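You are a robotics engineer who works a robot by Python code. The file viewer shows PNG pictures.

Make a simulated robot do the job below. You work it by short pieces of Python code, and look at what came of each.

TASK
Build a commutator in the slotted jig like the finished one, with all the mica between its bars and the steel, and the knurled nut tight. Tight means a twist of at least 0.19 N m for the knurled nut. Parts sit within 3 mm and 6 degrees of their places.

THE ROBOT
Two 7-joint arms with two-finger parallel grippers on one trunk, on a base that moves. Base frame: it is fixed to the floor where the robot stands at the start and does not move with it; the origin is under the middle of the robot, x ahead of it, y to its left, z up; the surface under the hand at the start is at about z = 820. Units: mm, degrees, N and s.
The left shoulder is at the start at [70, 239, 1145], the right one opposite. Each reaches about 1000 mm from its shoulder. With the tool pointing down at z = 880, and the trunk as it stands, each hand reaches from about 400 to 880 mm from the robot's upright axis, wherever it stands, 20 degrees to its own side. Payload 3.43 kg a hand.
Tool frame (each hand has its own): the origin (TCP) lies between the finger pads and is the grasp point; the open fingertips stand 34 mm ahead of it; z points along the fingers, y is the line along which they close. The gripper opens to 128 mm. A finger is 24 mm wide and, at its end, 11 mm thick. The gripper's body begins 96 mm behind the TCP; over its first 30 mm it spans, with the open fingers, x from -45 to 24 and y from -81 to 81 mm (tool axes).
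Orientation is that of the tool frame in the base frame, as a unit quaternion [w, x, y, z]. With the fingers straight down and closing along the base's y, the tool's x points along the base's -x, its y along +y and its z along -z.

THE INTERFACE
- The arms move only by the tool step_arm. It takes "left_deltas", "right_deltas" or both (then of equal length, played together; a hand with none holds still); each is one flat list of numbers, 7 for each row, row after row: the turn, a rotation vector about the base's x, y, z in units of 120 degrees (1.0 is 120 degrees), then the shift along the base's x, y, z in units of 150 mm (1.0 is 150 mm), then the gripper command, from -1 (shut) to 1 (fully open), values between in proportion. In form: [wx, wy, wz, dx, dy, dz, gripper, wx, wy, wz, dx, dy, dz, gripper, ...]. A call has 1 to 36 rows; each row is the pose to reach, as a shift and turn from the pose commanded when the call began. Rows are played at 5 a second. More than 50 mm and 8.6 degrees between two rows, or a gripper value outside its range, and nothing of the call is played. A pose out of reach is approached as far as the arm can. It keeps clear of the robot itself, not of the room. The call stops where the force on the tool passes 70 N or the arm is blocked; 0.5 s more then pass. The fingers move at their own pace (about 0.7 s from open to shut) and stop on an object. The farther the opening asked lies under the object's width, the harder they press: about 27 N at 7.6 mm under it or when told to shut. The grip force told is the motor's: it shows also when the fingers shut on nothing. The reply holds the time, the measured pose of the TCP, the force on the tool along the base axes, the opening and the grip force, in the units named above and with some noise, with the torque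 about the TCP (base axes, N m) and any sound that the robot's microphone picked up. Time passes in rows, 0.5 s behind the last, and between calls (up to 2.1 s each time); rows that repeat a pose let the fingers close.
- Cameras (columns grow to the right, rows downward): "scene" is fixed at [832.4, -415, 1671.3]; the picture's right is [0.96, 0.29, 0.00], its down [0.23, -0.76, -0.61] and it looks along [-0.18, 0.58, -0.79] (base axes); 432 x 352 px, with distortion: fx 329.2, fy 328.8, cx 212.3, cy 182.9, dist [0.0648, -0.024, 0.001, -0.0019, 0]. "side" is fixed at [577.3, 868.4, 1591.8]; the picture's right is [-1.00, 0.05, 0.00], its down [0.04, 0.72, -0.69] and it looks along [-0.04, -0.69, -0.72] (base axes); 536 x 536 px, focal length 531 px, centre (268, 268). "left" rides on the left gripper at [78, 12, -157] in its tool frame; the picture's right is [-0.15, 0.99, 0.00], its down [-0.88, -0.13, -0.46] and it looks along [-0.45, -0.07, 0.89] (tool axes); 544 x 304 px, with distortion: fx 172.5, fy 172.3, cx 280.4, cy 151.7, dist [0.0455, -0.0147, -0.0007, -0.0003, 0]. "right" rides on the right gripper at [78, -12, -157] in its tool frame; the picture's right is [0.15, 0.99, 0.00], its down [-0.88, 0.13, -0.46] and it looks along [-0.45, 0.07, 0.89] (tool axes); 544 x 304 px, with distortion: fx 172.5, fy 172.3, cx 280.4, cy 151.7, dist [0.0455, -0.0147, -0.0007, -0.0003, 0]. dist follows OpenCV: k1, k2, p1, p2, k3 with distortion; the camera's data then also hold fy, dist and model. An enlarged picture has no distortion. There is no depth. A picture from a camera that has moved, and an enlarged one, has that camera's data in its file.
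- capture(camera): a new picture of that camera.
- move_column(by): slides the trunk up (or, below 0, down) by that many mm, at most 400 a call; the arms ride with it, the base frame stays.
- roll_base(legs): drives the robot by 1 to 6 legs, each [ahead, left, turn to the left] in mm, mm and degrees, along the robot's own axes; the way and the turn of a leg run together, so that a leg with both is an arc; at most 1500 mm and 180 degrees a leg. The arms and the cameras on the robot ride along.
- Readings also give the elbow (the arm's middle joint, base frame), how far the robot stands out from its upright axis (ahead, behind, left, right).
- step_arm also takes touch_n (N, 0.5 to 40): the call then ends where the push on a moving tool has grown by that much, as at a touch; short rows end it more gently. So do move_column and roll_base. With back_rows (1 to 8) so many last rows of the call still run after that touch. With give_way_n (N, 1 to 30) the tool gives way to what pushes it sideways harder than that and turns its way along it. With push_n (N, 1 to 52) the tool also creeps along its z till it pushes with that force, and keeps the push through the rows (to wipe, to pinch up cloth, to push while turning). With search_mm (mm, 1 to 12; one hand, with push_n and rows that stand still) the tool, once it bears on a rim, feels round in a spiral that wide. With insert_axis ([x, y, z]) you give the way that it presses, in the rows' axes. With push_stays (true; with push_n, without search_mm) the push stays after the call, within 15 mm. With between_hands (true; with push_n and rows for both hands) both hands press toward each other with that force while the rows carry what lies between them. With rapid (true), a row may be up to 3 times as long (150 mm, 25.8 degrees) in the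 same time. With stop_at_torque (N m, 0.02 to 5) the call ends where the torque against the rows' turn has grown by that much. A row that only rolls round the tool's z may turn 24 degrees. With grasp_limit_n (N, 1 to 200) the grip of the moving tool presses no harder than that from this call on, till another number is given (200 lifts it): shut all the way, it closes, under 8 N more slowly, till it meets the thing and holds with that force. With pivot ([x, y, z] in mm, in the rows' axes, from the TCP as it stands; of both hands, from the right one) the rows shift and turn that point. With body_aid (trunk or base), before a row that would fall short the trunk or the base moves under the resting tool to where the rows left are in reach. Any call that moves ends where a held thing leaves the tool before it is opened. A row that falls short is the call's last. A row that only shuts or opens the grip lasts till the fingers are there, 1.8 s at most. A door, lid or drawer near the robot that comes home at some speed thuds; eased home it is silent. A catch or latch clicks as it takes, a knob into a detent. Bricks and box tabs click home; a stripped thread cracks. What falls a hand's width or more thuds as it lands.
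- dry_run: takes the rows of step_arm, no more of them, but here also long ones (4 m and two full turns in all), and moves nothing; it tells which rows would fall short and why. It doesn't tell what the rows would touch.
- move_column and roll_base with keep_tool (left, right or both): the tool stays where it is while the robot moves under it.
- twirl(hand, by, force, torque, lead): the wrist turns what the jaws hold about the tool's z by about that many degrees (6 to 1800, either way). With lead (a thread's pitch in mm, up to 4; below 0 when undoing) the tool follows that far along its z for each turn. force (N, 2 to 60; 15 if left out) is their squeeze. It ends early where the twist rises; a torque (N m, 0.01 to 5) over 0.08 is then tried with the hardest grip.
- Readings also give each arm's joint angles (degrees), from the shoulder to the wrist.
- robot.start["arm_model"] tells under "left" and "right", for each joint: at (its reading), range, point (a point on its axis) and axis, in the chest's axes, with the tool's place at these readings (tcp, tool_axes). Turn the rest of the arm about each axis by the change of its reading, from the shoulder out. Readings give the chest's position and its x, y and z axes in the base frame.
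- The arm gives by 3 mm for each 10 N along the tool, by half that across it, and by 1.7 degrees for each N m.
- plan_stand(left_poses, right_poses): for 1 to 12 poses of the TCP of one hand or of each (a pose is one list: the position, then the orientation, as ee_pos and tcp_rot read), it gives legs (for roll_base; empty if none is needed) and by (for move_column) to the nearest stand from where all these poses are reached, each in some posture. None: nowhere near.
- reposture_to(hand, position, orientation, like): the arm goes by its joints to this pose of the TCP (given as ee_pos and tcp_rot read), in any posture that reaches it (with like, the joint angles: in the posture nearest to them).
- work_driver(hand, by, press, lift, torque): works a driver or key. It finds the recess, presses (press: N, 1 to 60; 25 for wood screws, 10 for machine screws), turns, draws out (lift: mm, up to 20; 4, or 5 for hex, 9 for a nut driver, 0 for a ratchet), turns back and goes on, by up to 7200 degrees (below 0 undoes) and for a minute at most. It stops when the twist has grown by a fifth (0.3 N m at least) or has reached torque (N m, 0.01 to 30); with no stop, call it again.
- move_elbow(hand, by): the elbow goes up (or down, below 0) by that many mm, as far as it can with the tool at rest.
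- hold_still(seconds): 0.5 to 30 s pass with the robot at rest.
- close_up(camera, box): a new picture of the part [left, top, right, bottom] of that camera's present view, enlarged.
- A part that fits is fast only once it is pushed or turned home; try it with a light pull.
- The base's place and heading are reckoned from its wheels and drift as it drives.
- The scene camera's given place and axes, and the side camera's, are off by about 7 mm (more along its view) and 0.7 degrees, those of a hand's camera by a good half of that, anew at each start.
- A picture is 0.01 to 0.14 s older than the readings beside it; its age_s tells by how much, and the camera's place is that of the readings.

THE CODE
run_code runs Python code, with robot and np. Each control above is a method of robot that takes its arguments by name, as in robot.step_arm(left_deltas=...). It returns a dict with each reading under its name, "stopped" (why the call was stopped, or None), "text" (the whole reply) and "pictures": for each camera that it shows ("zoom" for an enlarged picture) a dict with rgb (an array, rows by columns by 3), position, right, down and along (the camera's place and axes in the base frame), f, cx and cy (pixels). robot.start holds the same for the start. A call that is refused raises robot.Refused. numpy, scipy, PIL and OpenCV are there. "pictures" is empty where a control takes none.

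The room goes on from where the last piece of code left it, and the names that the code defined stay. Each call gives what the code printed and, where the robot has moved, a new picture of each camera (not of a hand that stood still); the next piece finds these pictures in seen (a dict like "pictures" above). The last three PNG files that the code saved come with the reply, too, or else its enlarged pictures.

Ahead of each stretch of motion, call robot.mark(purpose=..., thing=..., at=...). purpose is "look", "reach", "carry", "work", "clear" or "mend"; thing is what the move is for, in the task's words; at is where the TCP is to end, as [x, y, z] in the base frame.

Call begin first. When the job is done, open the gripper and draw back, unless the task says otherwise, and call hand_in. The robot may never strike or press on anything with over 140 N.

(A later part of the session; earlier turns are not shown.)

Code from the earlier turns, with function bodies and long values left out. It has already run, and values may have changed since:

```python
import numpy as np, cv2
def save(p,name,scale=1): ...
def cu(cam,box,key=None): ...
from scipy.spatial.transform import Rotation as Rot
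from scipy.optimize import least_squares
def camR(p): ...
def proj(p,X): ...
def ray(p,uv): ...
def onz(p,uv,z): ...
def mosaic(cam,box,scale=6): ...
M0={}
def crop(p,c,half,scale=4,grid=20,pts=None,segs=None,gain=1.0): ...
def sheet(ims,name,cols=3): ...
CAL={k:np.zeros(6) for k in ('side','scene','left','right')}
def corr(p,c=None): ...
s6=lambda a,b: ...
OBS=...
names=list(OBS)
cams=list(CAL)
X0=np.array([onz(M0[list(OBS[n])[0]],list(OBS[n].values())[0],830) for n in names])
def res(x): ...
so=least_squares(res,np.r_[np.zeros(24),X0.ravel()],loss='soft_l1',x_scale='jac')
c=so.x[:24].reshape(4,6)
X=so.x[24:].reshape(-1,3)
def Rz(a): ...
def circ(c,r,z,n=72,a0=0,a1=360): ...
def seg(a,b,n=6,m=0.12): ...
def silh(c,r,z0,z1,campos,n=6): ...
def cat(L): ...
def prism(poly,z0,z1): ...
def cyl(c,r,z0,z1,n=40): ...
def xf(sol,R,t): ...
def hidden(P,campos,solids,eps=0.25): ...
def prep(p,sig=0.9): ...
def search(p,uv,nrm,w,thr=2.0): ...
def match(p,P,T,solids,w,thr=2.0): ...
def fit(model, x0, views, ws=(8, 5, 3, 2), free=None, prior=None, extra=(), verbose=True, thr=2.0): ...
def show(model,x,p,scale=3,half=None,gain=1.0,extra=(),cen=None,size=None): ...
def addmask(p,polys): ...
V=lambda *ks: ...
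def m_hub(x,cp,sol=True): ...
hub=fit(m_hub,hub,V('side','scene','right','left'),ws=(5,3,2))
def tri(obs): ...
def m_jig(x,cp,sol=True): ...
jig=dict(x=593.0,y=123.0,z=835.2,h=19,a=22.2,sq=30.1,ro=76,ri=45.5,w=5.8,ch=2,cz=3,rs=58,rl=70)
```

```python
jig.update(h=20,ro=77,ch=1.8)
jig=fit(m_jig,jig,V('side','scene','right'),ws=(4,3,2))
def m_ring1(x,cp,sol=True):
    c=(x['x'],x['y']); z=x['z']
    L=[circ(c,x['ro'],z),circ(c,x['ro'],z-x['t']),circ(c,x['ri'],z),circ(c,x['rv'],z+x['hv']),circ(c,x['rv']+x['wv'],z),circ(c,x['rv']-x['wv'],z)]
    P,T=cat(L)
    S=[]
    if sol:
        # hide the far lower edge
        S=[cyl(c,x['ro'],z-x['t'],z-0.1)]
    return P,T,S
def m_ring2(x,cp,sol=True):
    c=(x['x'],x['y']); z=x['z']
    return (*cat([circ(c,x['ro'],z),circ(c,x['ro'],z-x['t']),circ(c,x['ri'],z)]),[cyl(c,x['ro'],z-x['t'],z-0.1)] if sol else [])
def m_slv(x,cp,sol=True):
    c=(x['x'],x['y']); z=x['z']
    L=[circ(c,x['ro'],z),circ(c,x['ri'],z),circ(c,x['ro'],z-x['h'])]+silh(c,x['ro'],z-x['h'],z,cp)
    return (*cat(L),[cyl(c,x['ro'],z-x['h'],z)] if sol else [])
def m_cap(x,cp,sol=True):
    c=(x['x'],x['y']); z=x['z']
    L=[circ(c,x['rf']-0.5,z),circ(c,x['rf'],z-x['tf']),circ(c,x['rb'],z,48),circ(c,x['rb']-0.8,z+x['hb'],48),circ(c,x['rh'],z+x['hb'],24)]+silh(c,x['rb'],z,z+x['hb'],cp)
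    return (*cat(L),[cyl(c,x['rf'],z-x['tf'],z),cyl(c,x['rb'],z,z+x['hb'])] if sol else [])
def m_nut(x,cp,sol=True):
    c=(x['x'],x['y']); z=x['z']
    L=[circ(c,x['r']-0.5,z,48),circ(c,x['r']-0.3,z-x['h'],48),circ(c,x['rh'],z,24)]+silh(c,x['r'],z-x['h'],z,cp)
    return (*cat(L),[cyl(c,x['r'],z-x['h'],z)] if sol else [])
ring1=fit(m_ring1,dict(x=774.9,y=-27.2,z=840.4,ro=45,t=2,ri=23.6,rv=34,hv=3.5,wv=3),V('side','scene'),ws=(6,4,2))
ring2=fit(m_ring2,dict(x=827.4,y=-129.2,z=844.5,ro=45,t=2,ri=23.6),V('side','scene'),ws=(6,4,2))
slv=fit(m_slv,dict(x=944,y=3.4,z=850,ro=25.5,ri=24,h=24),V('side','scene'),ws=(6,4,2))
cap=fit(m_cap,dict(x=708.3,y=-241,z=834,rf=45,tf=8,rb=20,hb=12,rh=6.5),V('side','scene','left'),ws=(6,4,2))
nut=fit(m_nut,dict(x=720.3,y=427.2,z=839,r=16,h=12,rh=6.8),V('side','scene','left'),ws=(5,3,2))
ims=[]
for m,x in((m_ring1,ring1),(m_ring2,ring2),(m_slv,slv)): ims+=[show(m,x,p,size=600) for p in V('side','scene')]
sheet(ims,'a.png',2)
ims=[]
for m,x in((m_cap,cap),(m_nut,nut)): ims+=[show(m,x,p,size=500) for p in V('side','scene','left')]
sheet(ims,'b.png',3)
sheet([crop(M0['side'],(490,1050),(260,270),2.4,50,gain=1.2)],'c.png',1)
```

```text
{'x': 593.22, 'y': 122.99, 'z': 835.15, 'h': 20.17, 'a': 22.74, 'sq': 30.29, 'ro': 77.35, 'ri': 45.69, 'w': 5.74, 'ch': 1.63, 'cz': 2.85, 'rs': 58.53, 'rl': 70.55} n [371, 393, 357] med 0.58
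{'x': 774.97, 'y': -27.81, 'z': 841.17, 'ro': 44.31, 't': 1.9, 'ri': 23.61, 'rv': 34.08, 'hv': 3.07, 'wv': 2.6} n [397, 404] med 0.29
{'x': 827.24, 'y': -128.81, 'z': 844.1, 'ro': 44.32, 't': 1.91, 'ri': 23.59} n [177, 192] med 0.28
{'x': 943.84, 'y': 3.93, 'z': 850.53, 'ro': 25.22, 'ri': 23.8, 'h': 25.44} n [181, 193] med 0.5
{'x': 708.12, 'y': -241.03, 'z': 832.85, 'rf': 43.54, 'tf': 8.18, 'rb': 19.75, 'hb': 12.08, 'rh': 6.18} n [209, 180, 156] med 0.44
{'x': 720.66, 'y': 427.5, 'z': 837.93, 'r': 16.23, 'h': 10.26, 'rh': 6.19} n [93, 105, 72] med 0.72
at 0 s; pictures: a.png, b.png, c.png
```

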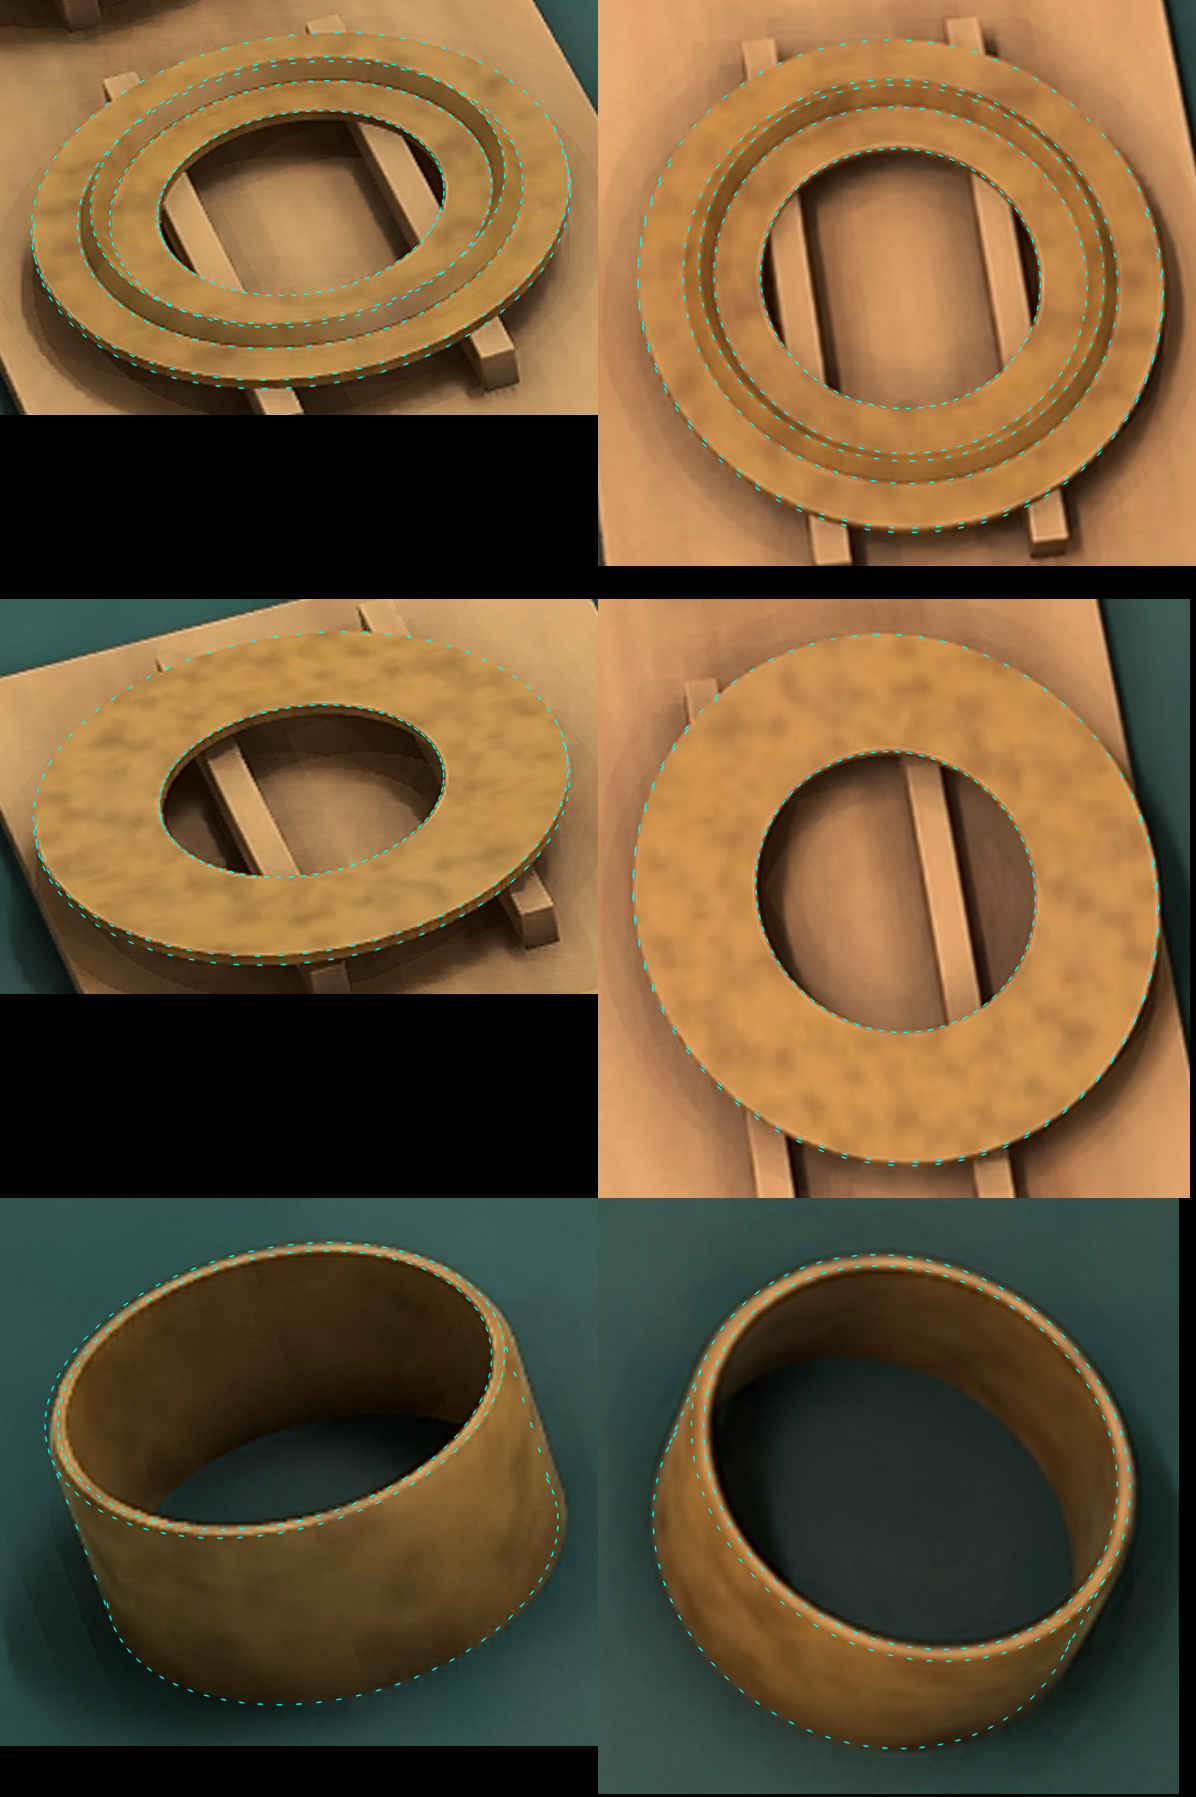

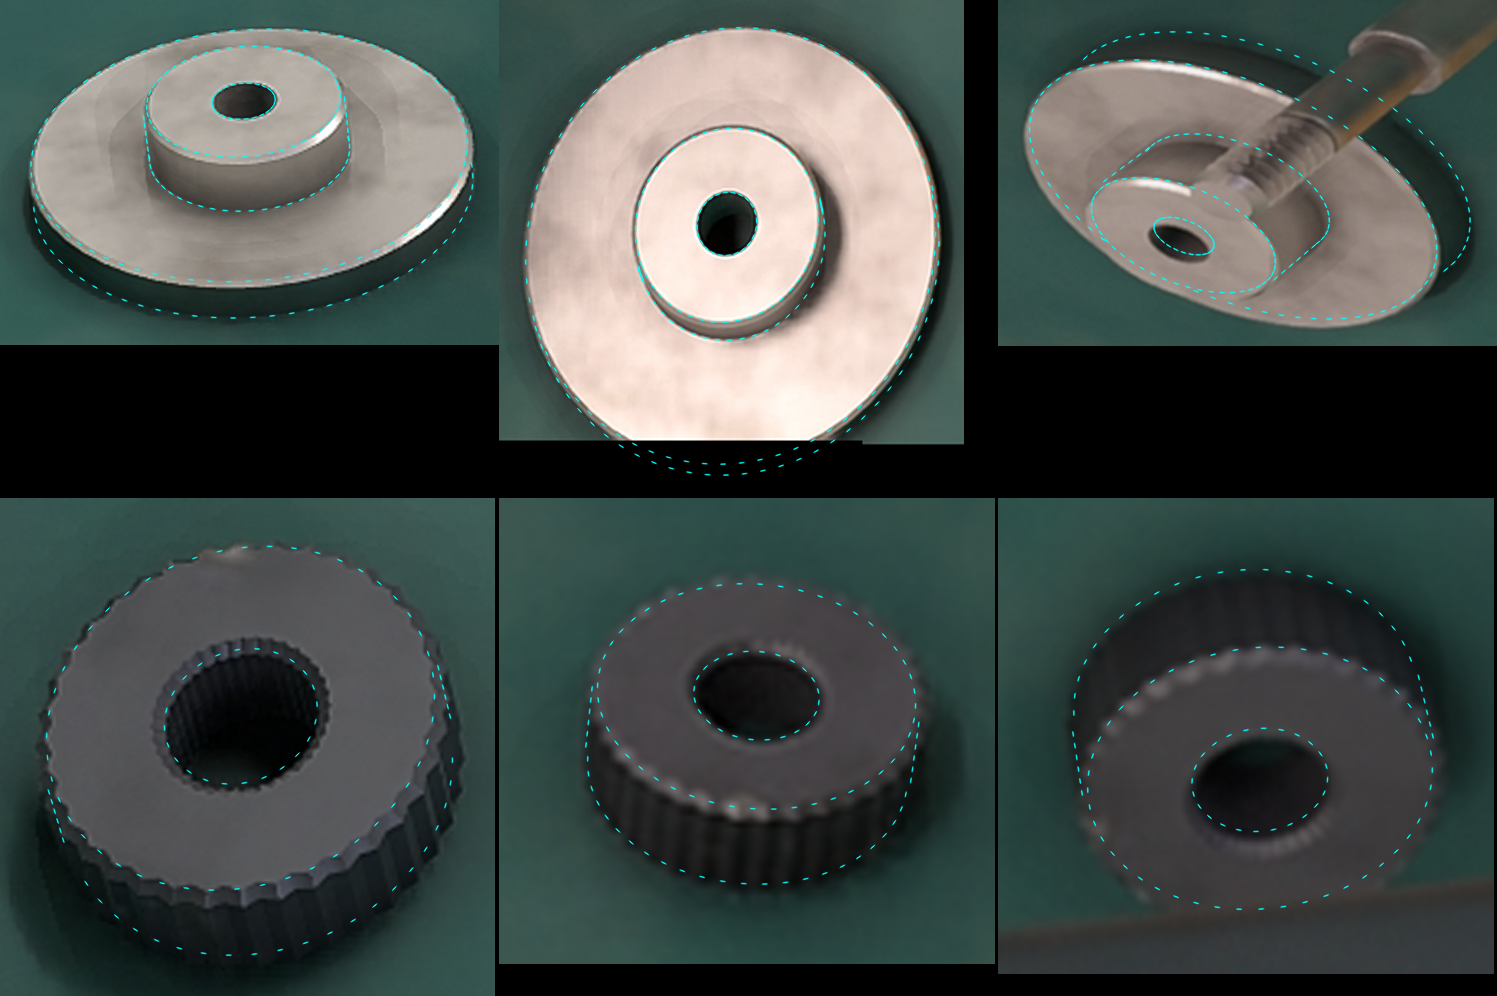

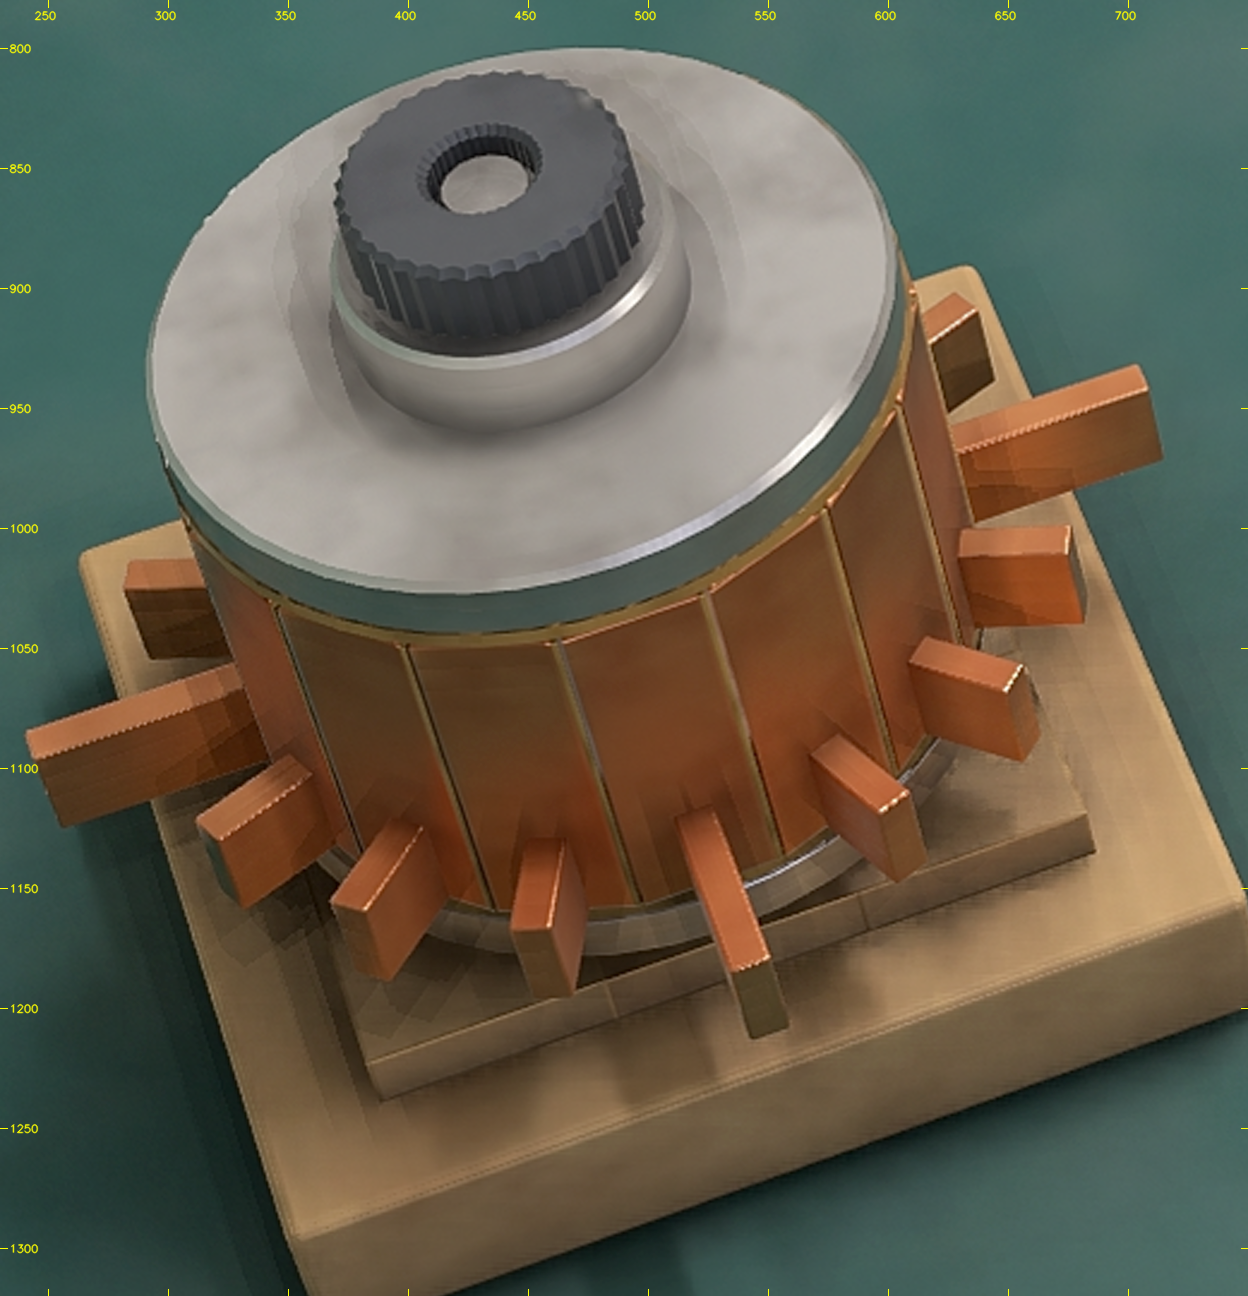

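```python
BS=dict(xi=-8.0,xo=10.5,wi=5.1,wo=8.7,H=48,vw=4.5,vd=5,lw=2.5,lh=12,ls=13,ll=25,l0=0.0)
def bar_local(s,long,sol=True,n=1):
    xi,xo,wi,wo,H,vw,vd,lw,lh=[s[k] for k in 'xi xo wi wo H vw vd lw lh'.split()]; xl=xo+(s['ll'] if long else s['ls']); l0=s['l0']
    w=lambda x: wi+(wo-wi)*(x-xi)/(xo-xi); L=[]
    for g in(1,-1):
        Pp=lambda x,z:[x,g*w(x),z]
        L+=[seg(Pp(xi,0),Pp(xi,H),8*n),seg(Pp(xo,0),Pp(xo,H),8*n)]
        for z,zv in((H,H-vd),(0,vd)):
            L+=[seg(Pp(xi,z),Pp(-vw,z),1,0.5),seg(Pp(-vw,z),Pp(0,zv),2,0.3),seg(Pp(0,zv),Pp(vw,z),2,0.3),seg(Pp(vw,z),Pp(xo,z),2,0.3)]
        L+=[seg([xo,g*lw,l0+lh],[xl,g*lw,l0+lh],4*n),seg([xo,g*lw,l0],[xl,g*lw,l0],4*n),seg([xl,g*lw,l0],[xl,g*lw,l0+lh],3,0.2)]
    for x in(xi,xo): L+=[seg([x,-w(x),H],[x,w(x),H],4*n,0.2),seg([x,-w(x),0],[x,w(x),0],3,0.15)]
    for x in(-vw,vw): L+=[seg([x,-w(x),H],[x,w(x),H],3,0.2)]
    L+=[seg([xl,-lw,l0+lh],[xl,lw,l0+lh],2,0.35),seg([xl,-lw,l0],[xl,lw,l0],2,0.35)]
    S=[]
    if sol:
        tz=lambda a,b:[(a,-w(a)),(b,-w(b)),(b,w(b)),(a,w(a))]
        for (a,b,sg) in((xi,0.6,-1),(-0.6,xo,1)):
            N,d=prism(tz(a,b),0,H); k=vd/vw; q=np.hypot(k,1)
            N=np.vstack([N,[-sg*k/q,0,1/q],[-sg*k/q,0,-1/q]]); d=np.r_[d,(H-vd)/q,-vd/q]; S.append((N,d))
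        S.append(prism([(xo-1,-lw),(xl,-lw),(xl,lw),(xo-1,lw)],l0,l0+lh))
    return (*cat(L),S)
def barR(x): return Rot.from_euler('zyx',[x['a'],x.get('ty',0),x.get('tx',0)],degrees=True).as_matrix()
def m_bar(x,cp,sol=True):
    s=dict(BS); s.update({k:x[k] for k in BS if k in x})
    P,T,S=bar_local(s,x['long'],sol); R=barR(x); t=np.array([x['x'],x['y'],x['z']])
    return P@R.T+t,T@R.T,[xf(q,R,t) for q in S]
init=[((655,551),0,0),((753,537),-80,0),((823,504),0,0),((686,610),0,0),((846,573),0,1),((727,657),0,0),((770,698),0,1),((861,692),-85,0),((921,646),90,1),((1000,758),0,0),((769,789),-105,0),((843,820),0,0),((925,828),-115,0),((885,886),0,0),((1046,909),-90,1),((913,966),0,0)]
bars=[]
for uv,a,l in init:
    q=onz(corr(M0['side']),np.array(uv)*2.,883); a=a+22.7
    bars.append(dict(x=q[0]-1.2*np.cos(np.radians(a)),y=q[1]-1.2*np.sin(np.radians(a)),z=835.,a=a,long=l))
def m_bars(x,cp,sol=True):
    o=[m_bar(b,cp,sol) for b in bars]; return np.vstack([a[0] for a in o]),np.vstack([a[1] for a in o]),sum([a[2] for a in o],[])
sheet([show(m_bars,{},V('side')[0],size=1400)],'a.png',1)
sheet([show(m_bars,{},V('left')[0],size=1400)],'b.png',1)
```

```text
at 0 s; pictures: a.png, b.png
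```

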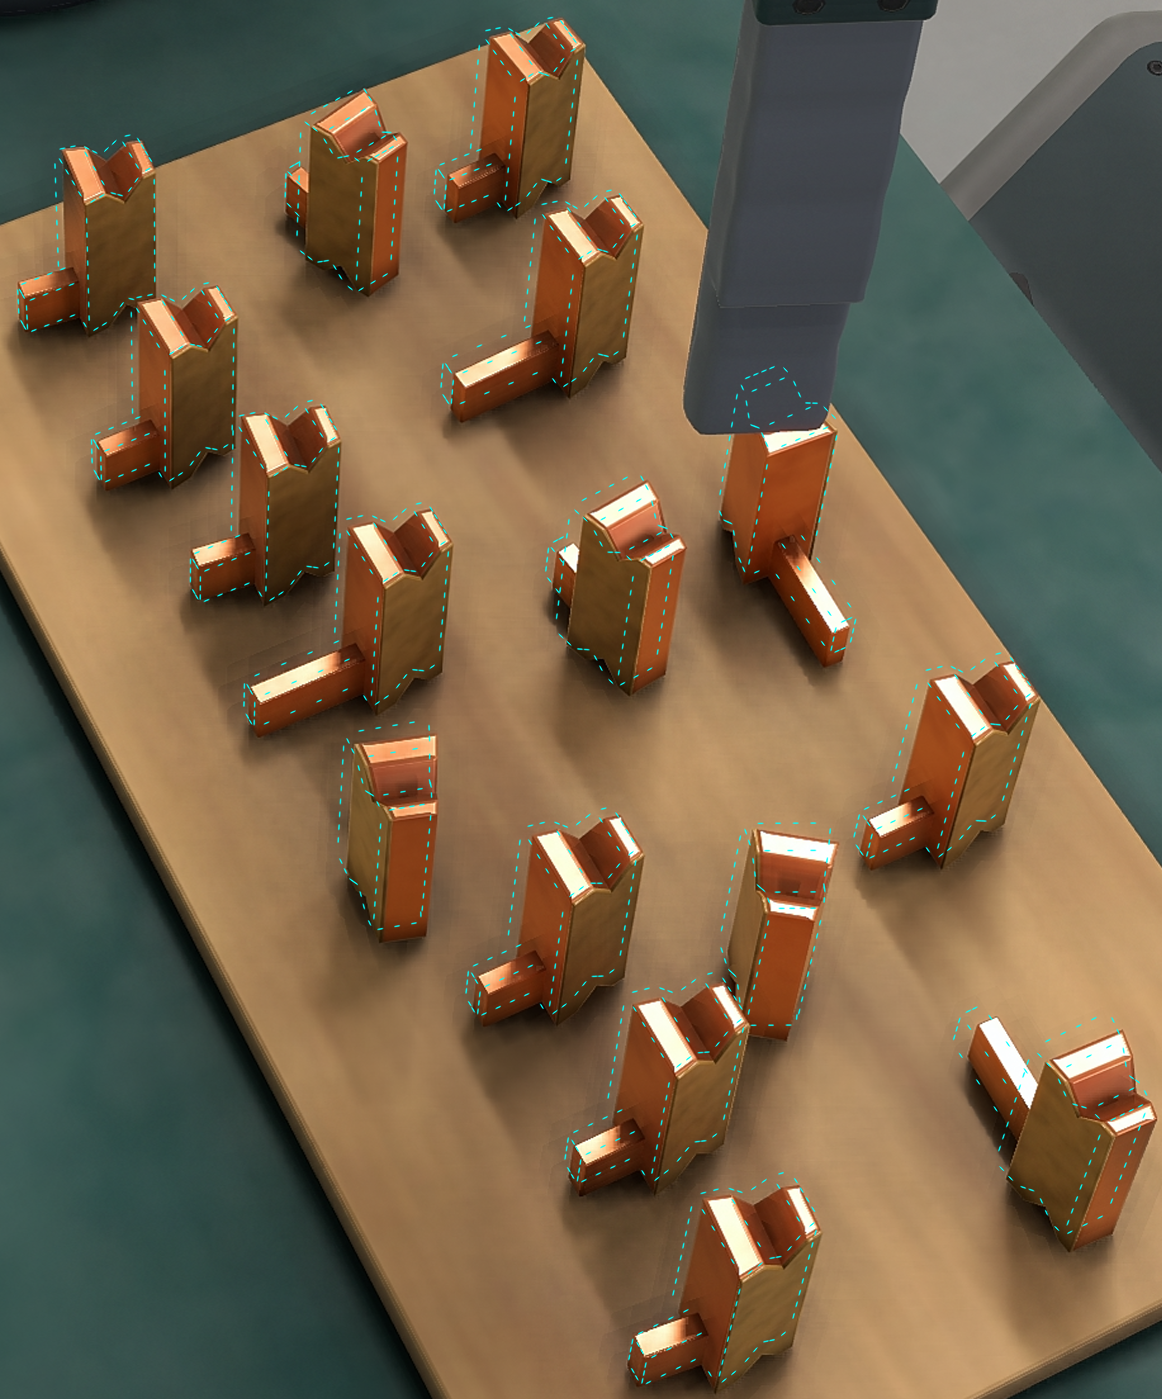

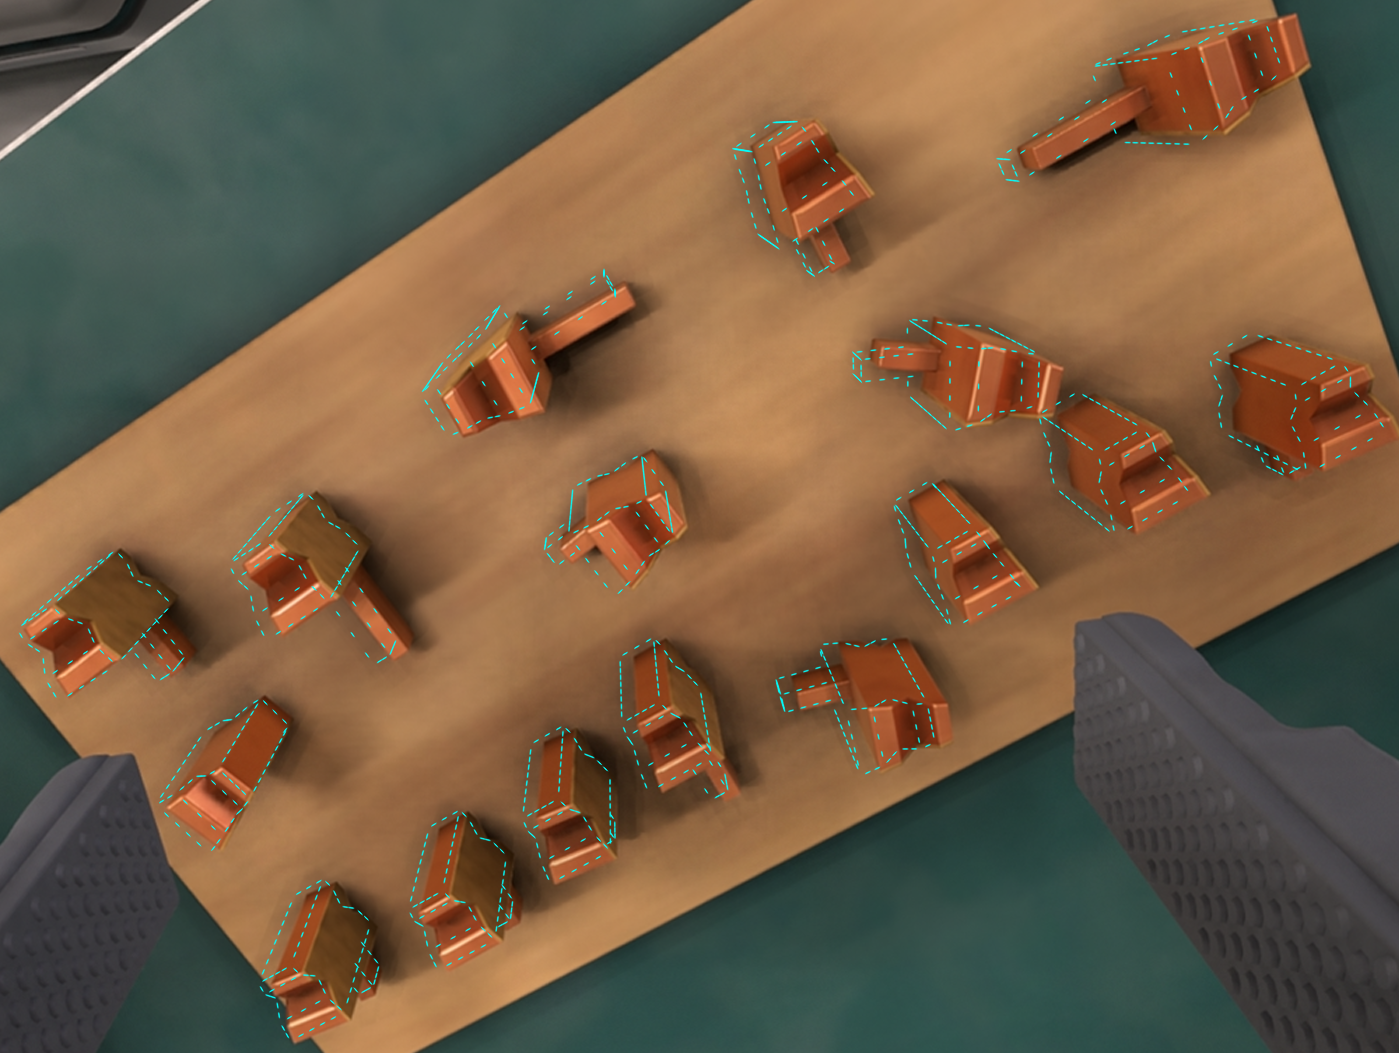

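```python
import time
t0=time.time()
for b in bars: b['x']-=1.0; b['y']+=2.5
BS.update(xi=-8,xo=10,H=48)
VV=V('side','scene','left','right')
def others(i): return sum([m_bar(b,None,True)[2] for j,b in enumerate(bars) if j!=i and np.hypot(b['x']-bars[i]['x'],b['y']-bars[i]['y'])<110],[])
for i in range(16):
    bars[i]=fit(m_bar,bars[i],VV,ws=(10,6,4),free=['x','y','a','z'],extra=others(i),prior={'z':0.3})
print(time.time()-t0)
sheet([show(m_bars,{},V('side')[0],size=1400)],'a.png',1)
sheet([show(m_bars,{},V('left')[0],size=1400)],'b.png',1)
```

```text
{'x': 565.41, 'y': 297.83, 'a': 16.3, 'z': 837.23} n [82, 83, 71, 42] med 0.86
{'x': 507.97, 'y': 290.71, 'a': -50.64, 'z': 836.86} n [72, 83, 77, 82] med 0.91
{'x': 464.73, 'y': 266.6, 'a': 27.11, 'z': 836.57} n [82, 85, 80, 68] med 0.81
{'x': 549.45, 'y': 340.18, 'a': 23.4, 'z': 837.15} n [82, 68, 71, 64] med 0.82
{'x': 457.74, 'y': 319.22, 'a': 25.95, 'z': 836.61} n [80, 77, 78, 74] med 0.88
{'x': 529.24, 'y': 372.56, 'a': 16.69, 'z': 837.12} n [81, 66, 62, 69] med 0.78
{'x': 507.9, 'y': 400.33, 'a': 23.02, 'z': 837.21} n [82, 69, 71, 70] med 0.95
{'x': 458.61, 'y': 400.44, 'a': -59.77, 'z': 836.81} n [72, 67, 73, 81] med 0.93
{'x': 425.63, 'y': 370.72, 'a': 110.33, 'z': 836.57} n [54, 73, 80, 72] med 0.79
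{'x': 392.75, 'y': 442.52, 'a': 22.78, 'z': 836.88} n [80, 82, 76, 75] med 0.88
{'x': 513.42, 'y': 456.93, 'a': -83.42, 'z': 837.49} n [63, 82, 82, 60] med 1.02
{'x': 477.34, 'y': 473.86, 'a': 23.05, 'z': 837.22} n [80, 70, 64, 74] med 0.75
{'x': 439.45, 'y': 482.12, 'a': -100.33, 'z': 836.82} n [73, 80, 82, 66] med 0.97
{'x': 461.84, 'y': 510.5, 'a': 23.4, 'z': 837.43} n [80, 73, 65, 61] med 0.7
{'x': 386.75, 'y': 528.22, 'a': -69.93, 'z': 837.15} n [75, 66, 83, 68] med 0.89
{'x': 454.32, 'y': 550.82, 'a': 17.42, 'z': 837.49} n [80, 73, 71, 47] med 0.7
9.287630796432495
at 0 s; pictures: a.png, b.png
```

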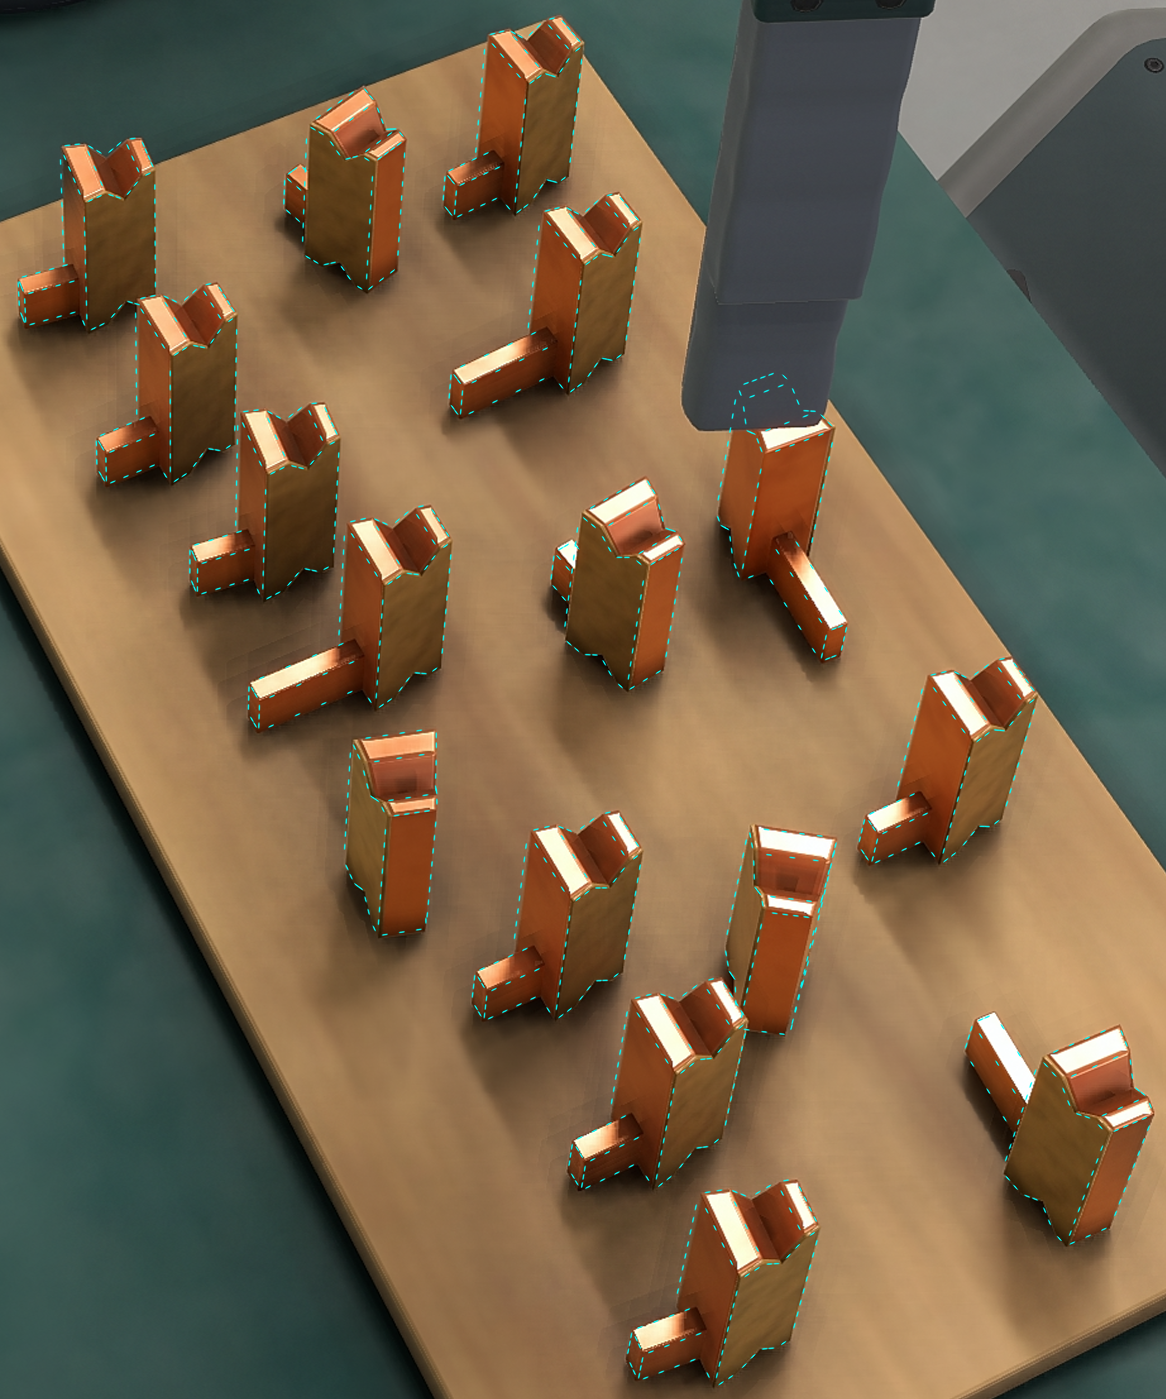

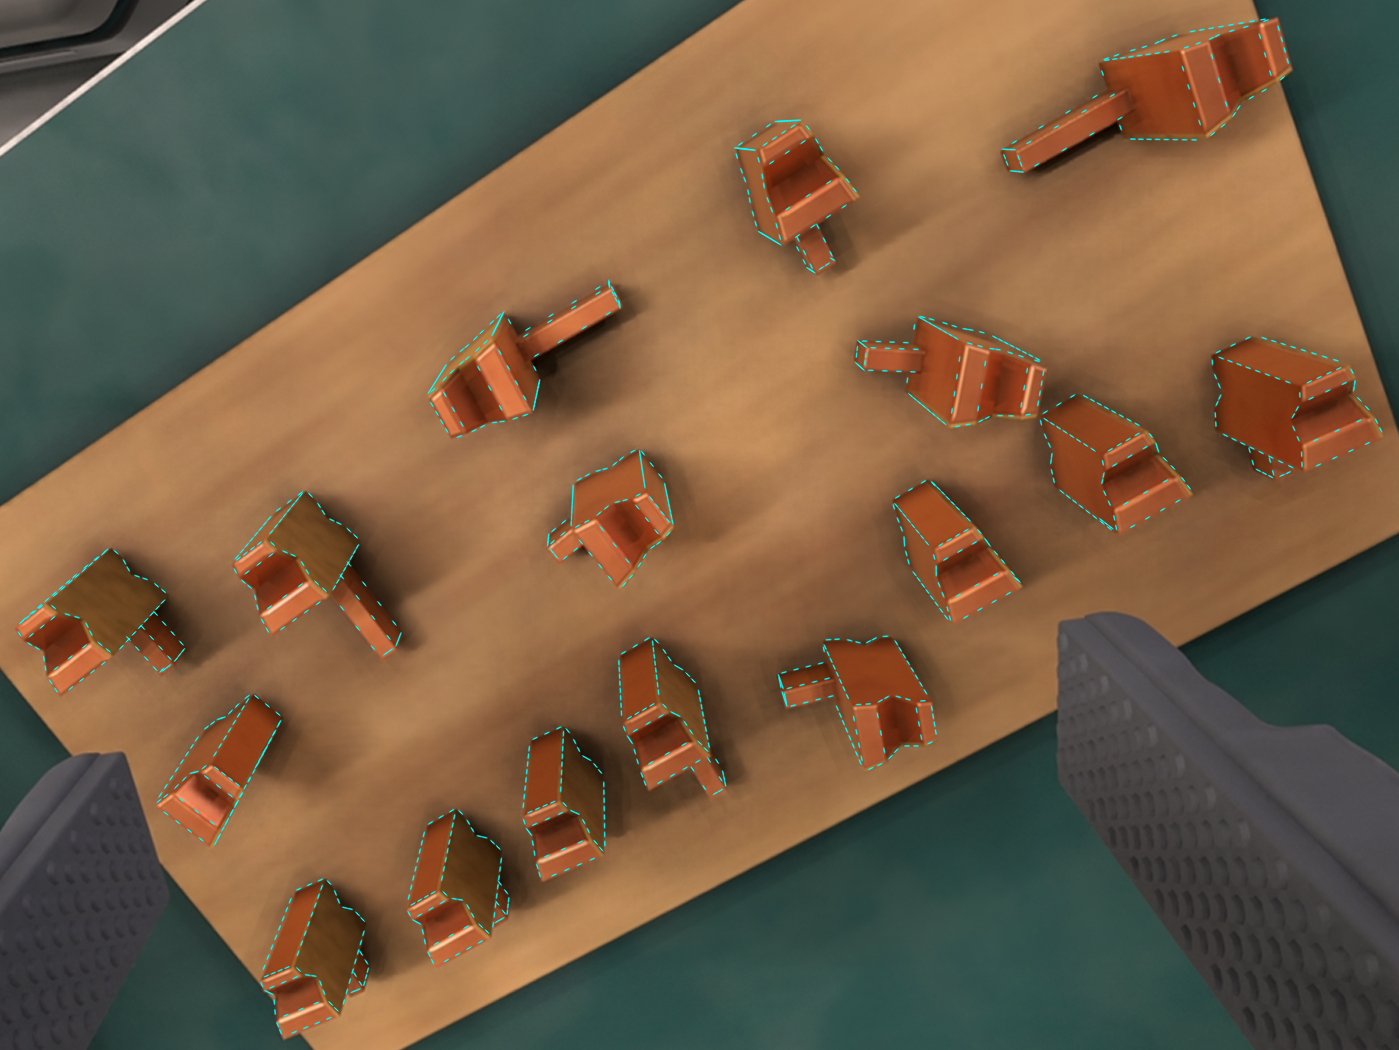

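```python
def Rq(q): q=np.asarray(q,float); return Rot.from_quat([q[1],q[2],q[3],q[0]]).as_matrix()
S0=robot.start
for h in('left','right'):
    R=Rq(S0[h+'_tcp_rot']); p=S0['pictures'][h]
    print(h,S0[h+'_ee_pos'],S0[h+'_tcp_rot'],R.T@(p['position']-S0[h+'_ee_pos']),np.round(camR(p)@R,4).tolist())
M0['sceneR']=mosaic('scene',[50,70,140,205]); M0['sideR']=mosaic('side',[290,40,380,170]); M0['sceneL']=mosaic('scene',[130,10,200,115])
def fingerwire(pos,R,w):
    L=[]
    for s in(1,-1):
        for y in(w/2,w/2+11):
            L.append(np.array([[-12,s*y,-40],[-12,s*y,34],[12,s*y,34],[12,s*y,-40]])@R.T+pos)
        L.append(np.array([[-12,s*w/2,0],[12,s*w/2,0]])@R.T+pos)
    return L
ims=[]
for k,h in(('side','left'),('sceneL','left'),('sceneR','right'),('sideR','right')):
    p=corr(M0[k]); L=[proj(p,l) for l in fingerwire(np.array(S0[h+'_ee_pos']),Rq(S0[h+'_tcp_rot']),S0[h+'_width'])]; A=np.vstack(L); c=(A.min(0)+A.max(0))/2; hh=(A.max(0)-A.min(0))/2+60
    ims.append(crop(p,c,hh,500/hh[1],0,segs=L,gain=1.4))
sheet(ims[:2],'a.png',2); sheet(ims[2:],'b.png',2)
ims=[]
for k,h in(('left','left'),('right','right')):
    p=corr(M0[k]); L=[proj(p,l) for l in fingerwire(np.array(S0[h+'_ee_pos']),Rq(S0[h+'_tcp_rot']),S0[h+'_width'])]; A=np.vstack(L); c=(A.min(0)+A.max(0))/2; hh=(A.max(0)-A.min(0))/2+40
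    ims.append(crop(p,c,hh,700/hh[0],0,segs=L,gain=1.4))
sheet(ims,'c.png',1)
```

```text
left [457.9, 393.0, 1043.1] [0.001, 0.0, 1.0, 0.0] [  76.68   10.7  -158.75] [[-0.1468, 0.9892, 0.0016], [-0.8809, -0.13, -0.455], [-0.4499, -0.0682, 0.8905]]
right [442.4, 16.9, 1081.6] [0.0, 0.0, 1.0, -0.002] [  77.8   -12.92 -156.15] [[0.1462, 0.9892, -0.0056], [-0.8813, 0.1277, -0.4549], [-0.4493, 0.0714, 0.8905]]
at 0 s; pictures: a.png, b.png, c.png
```

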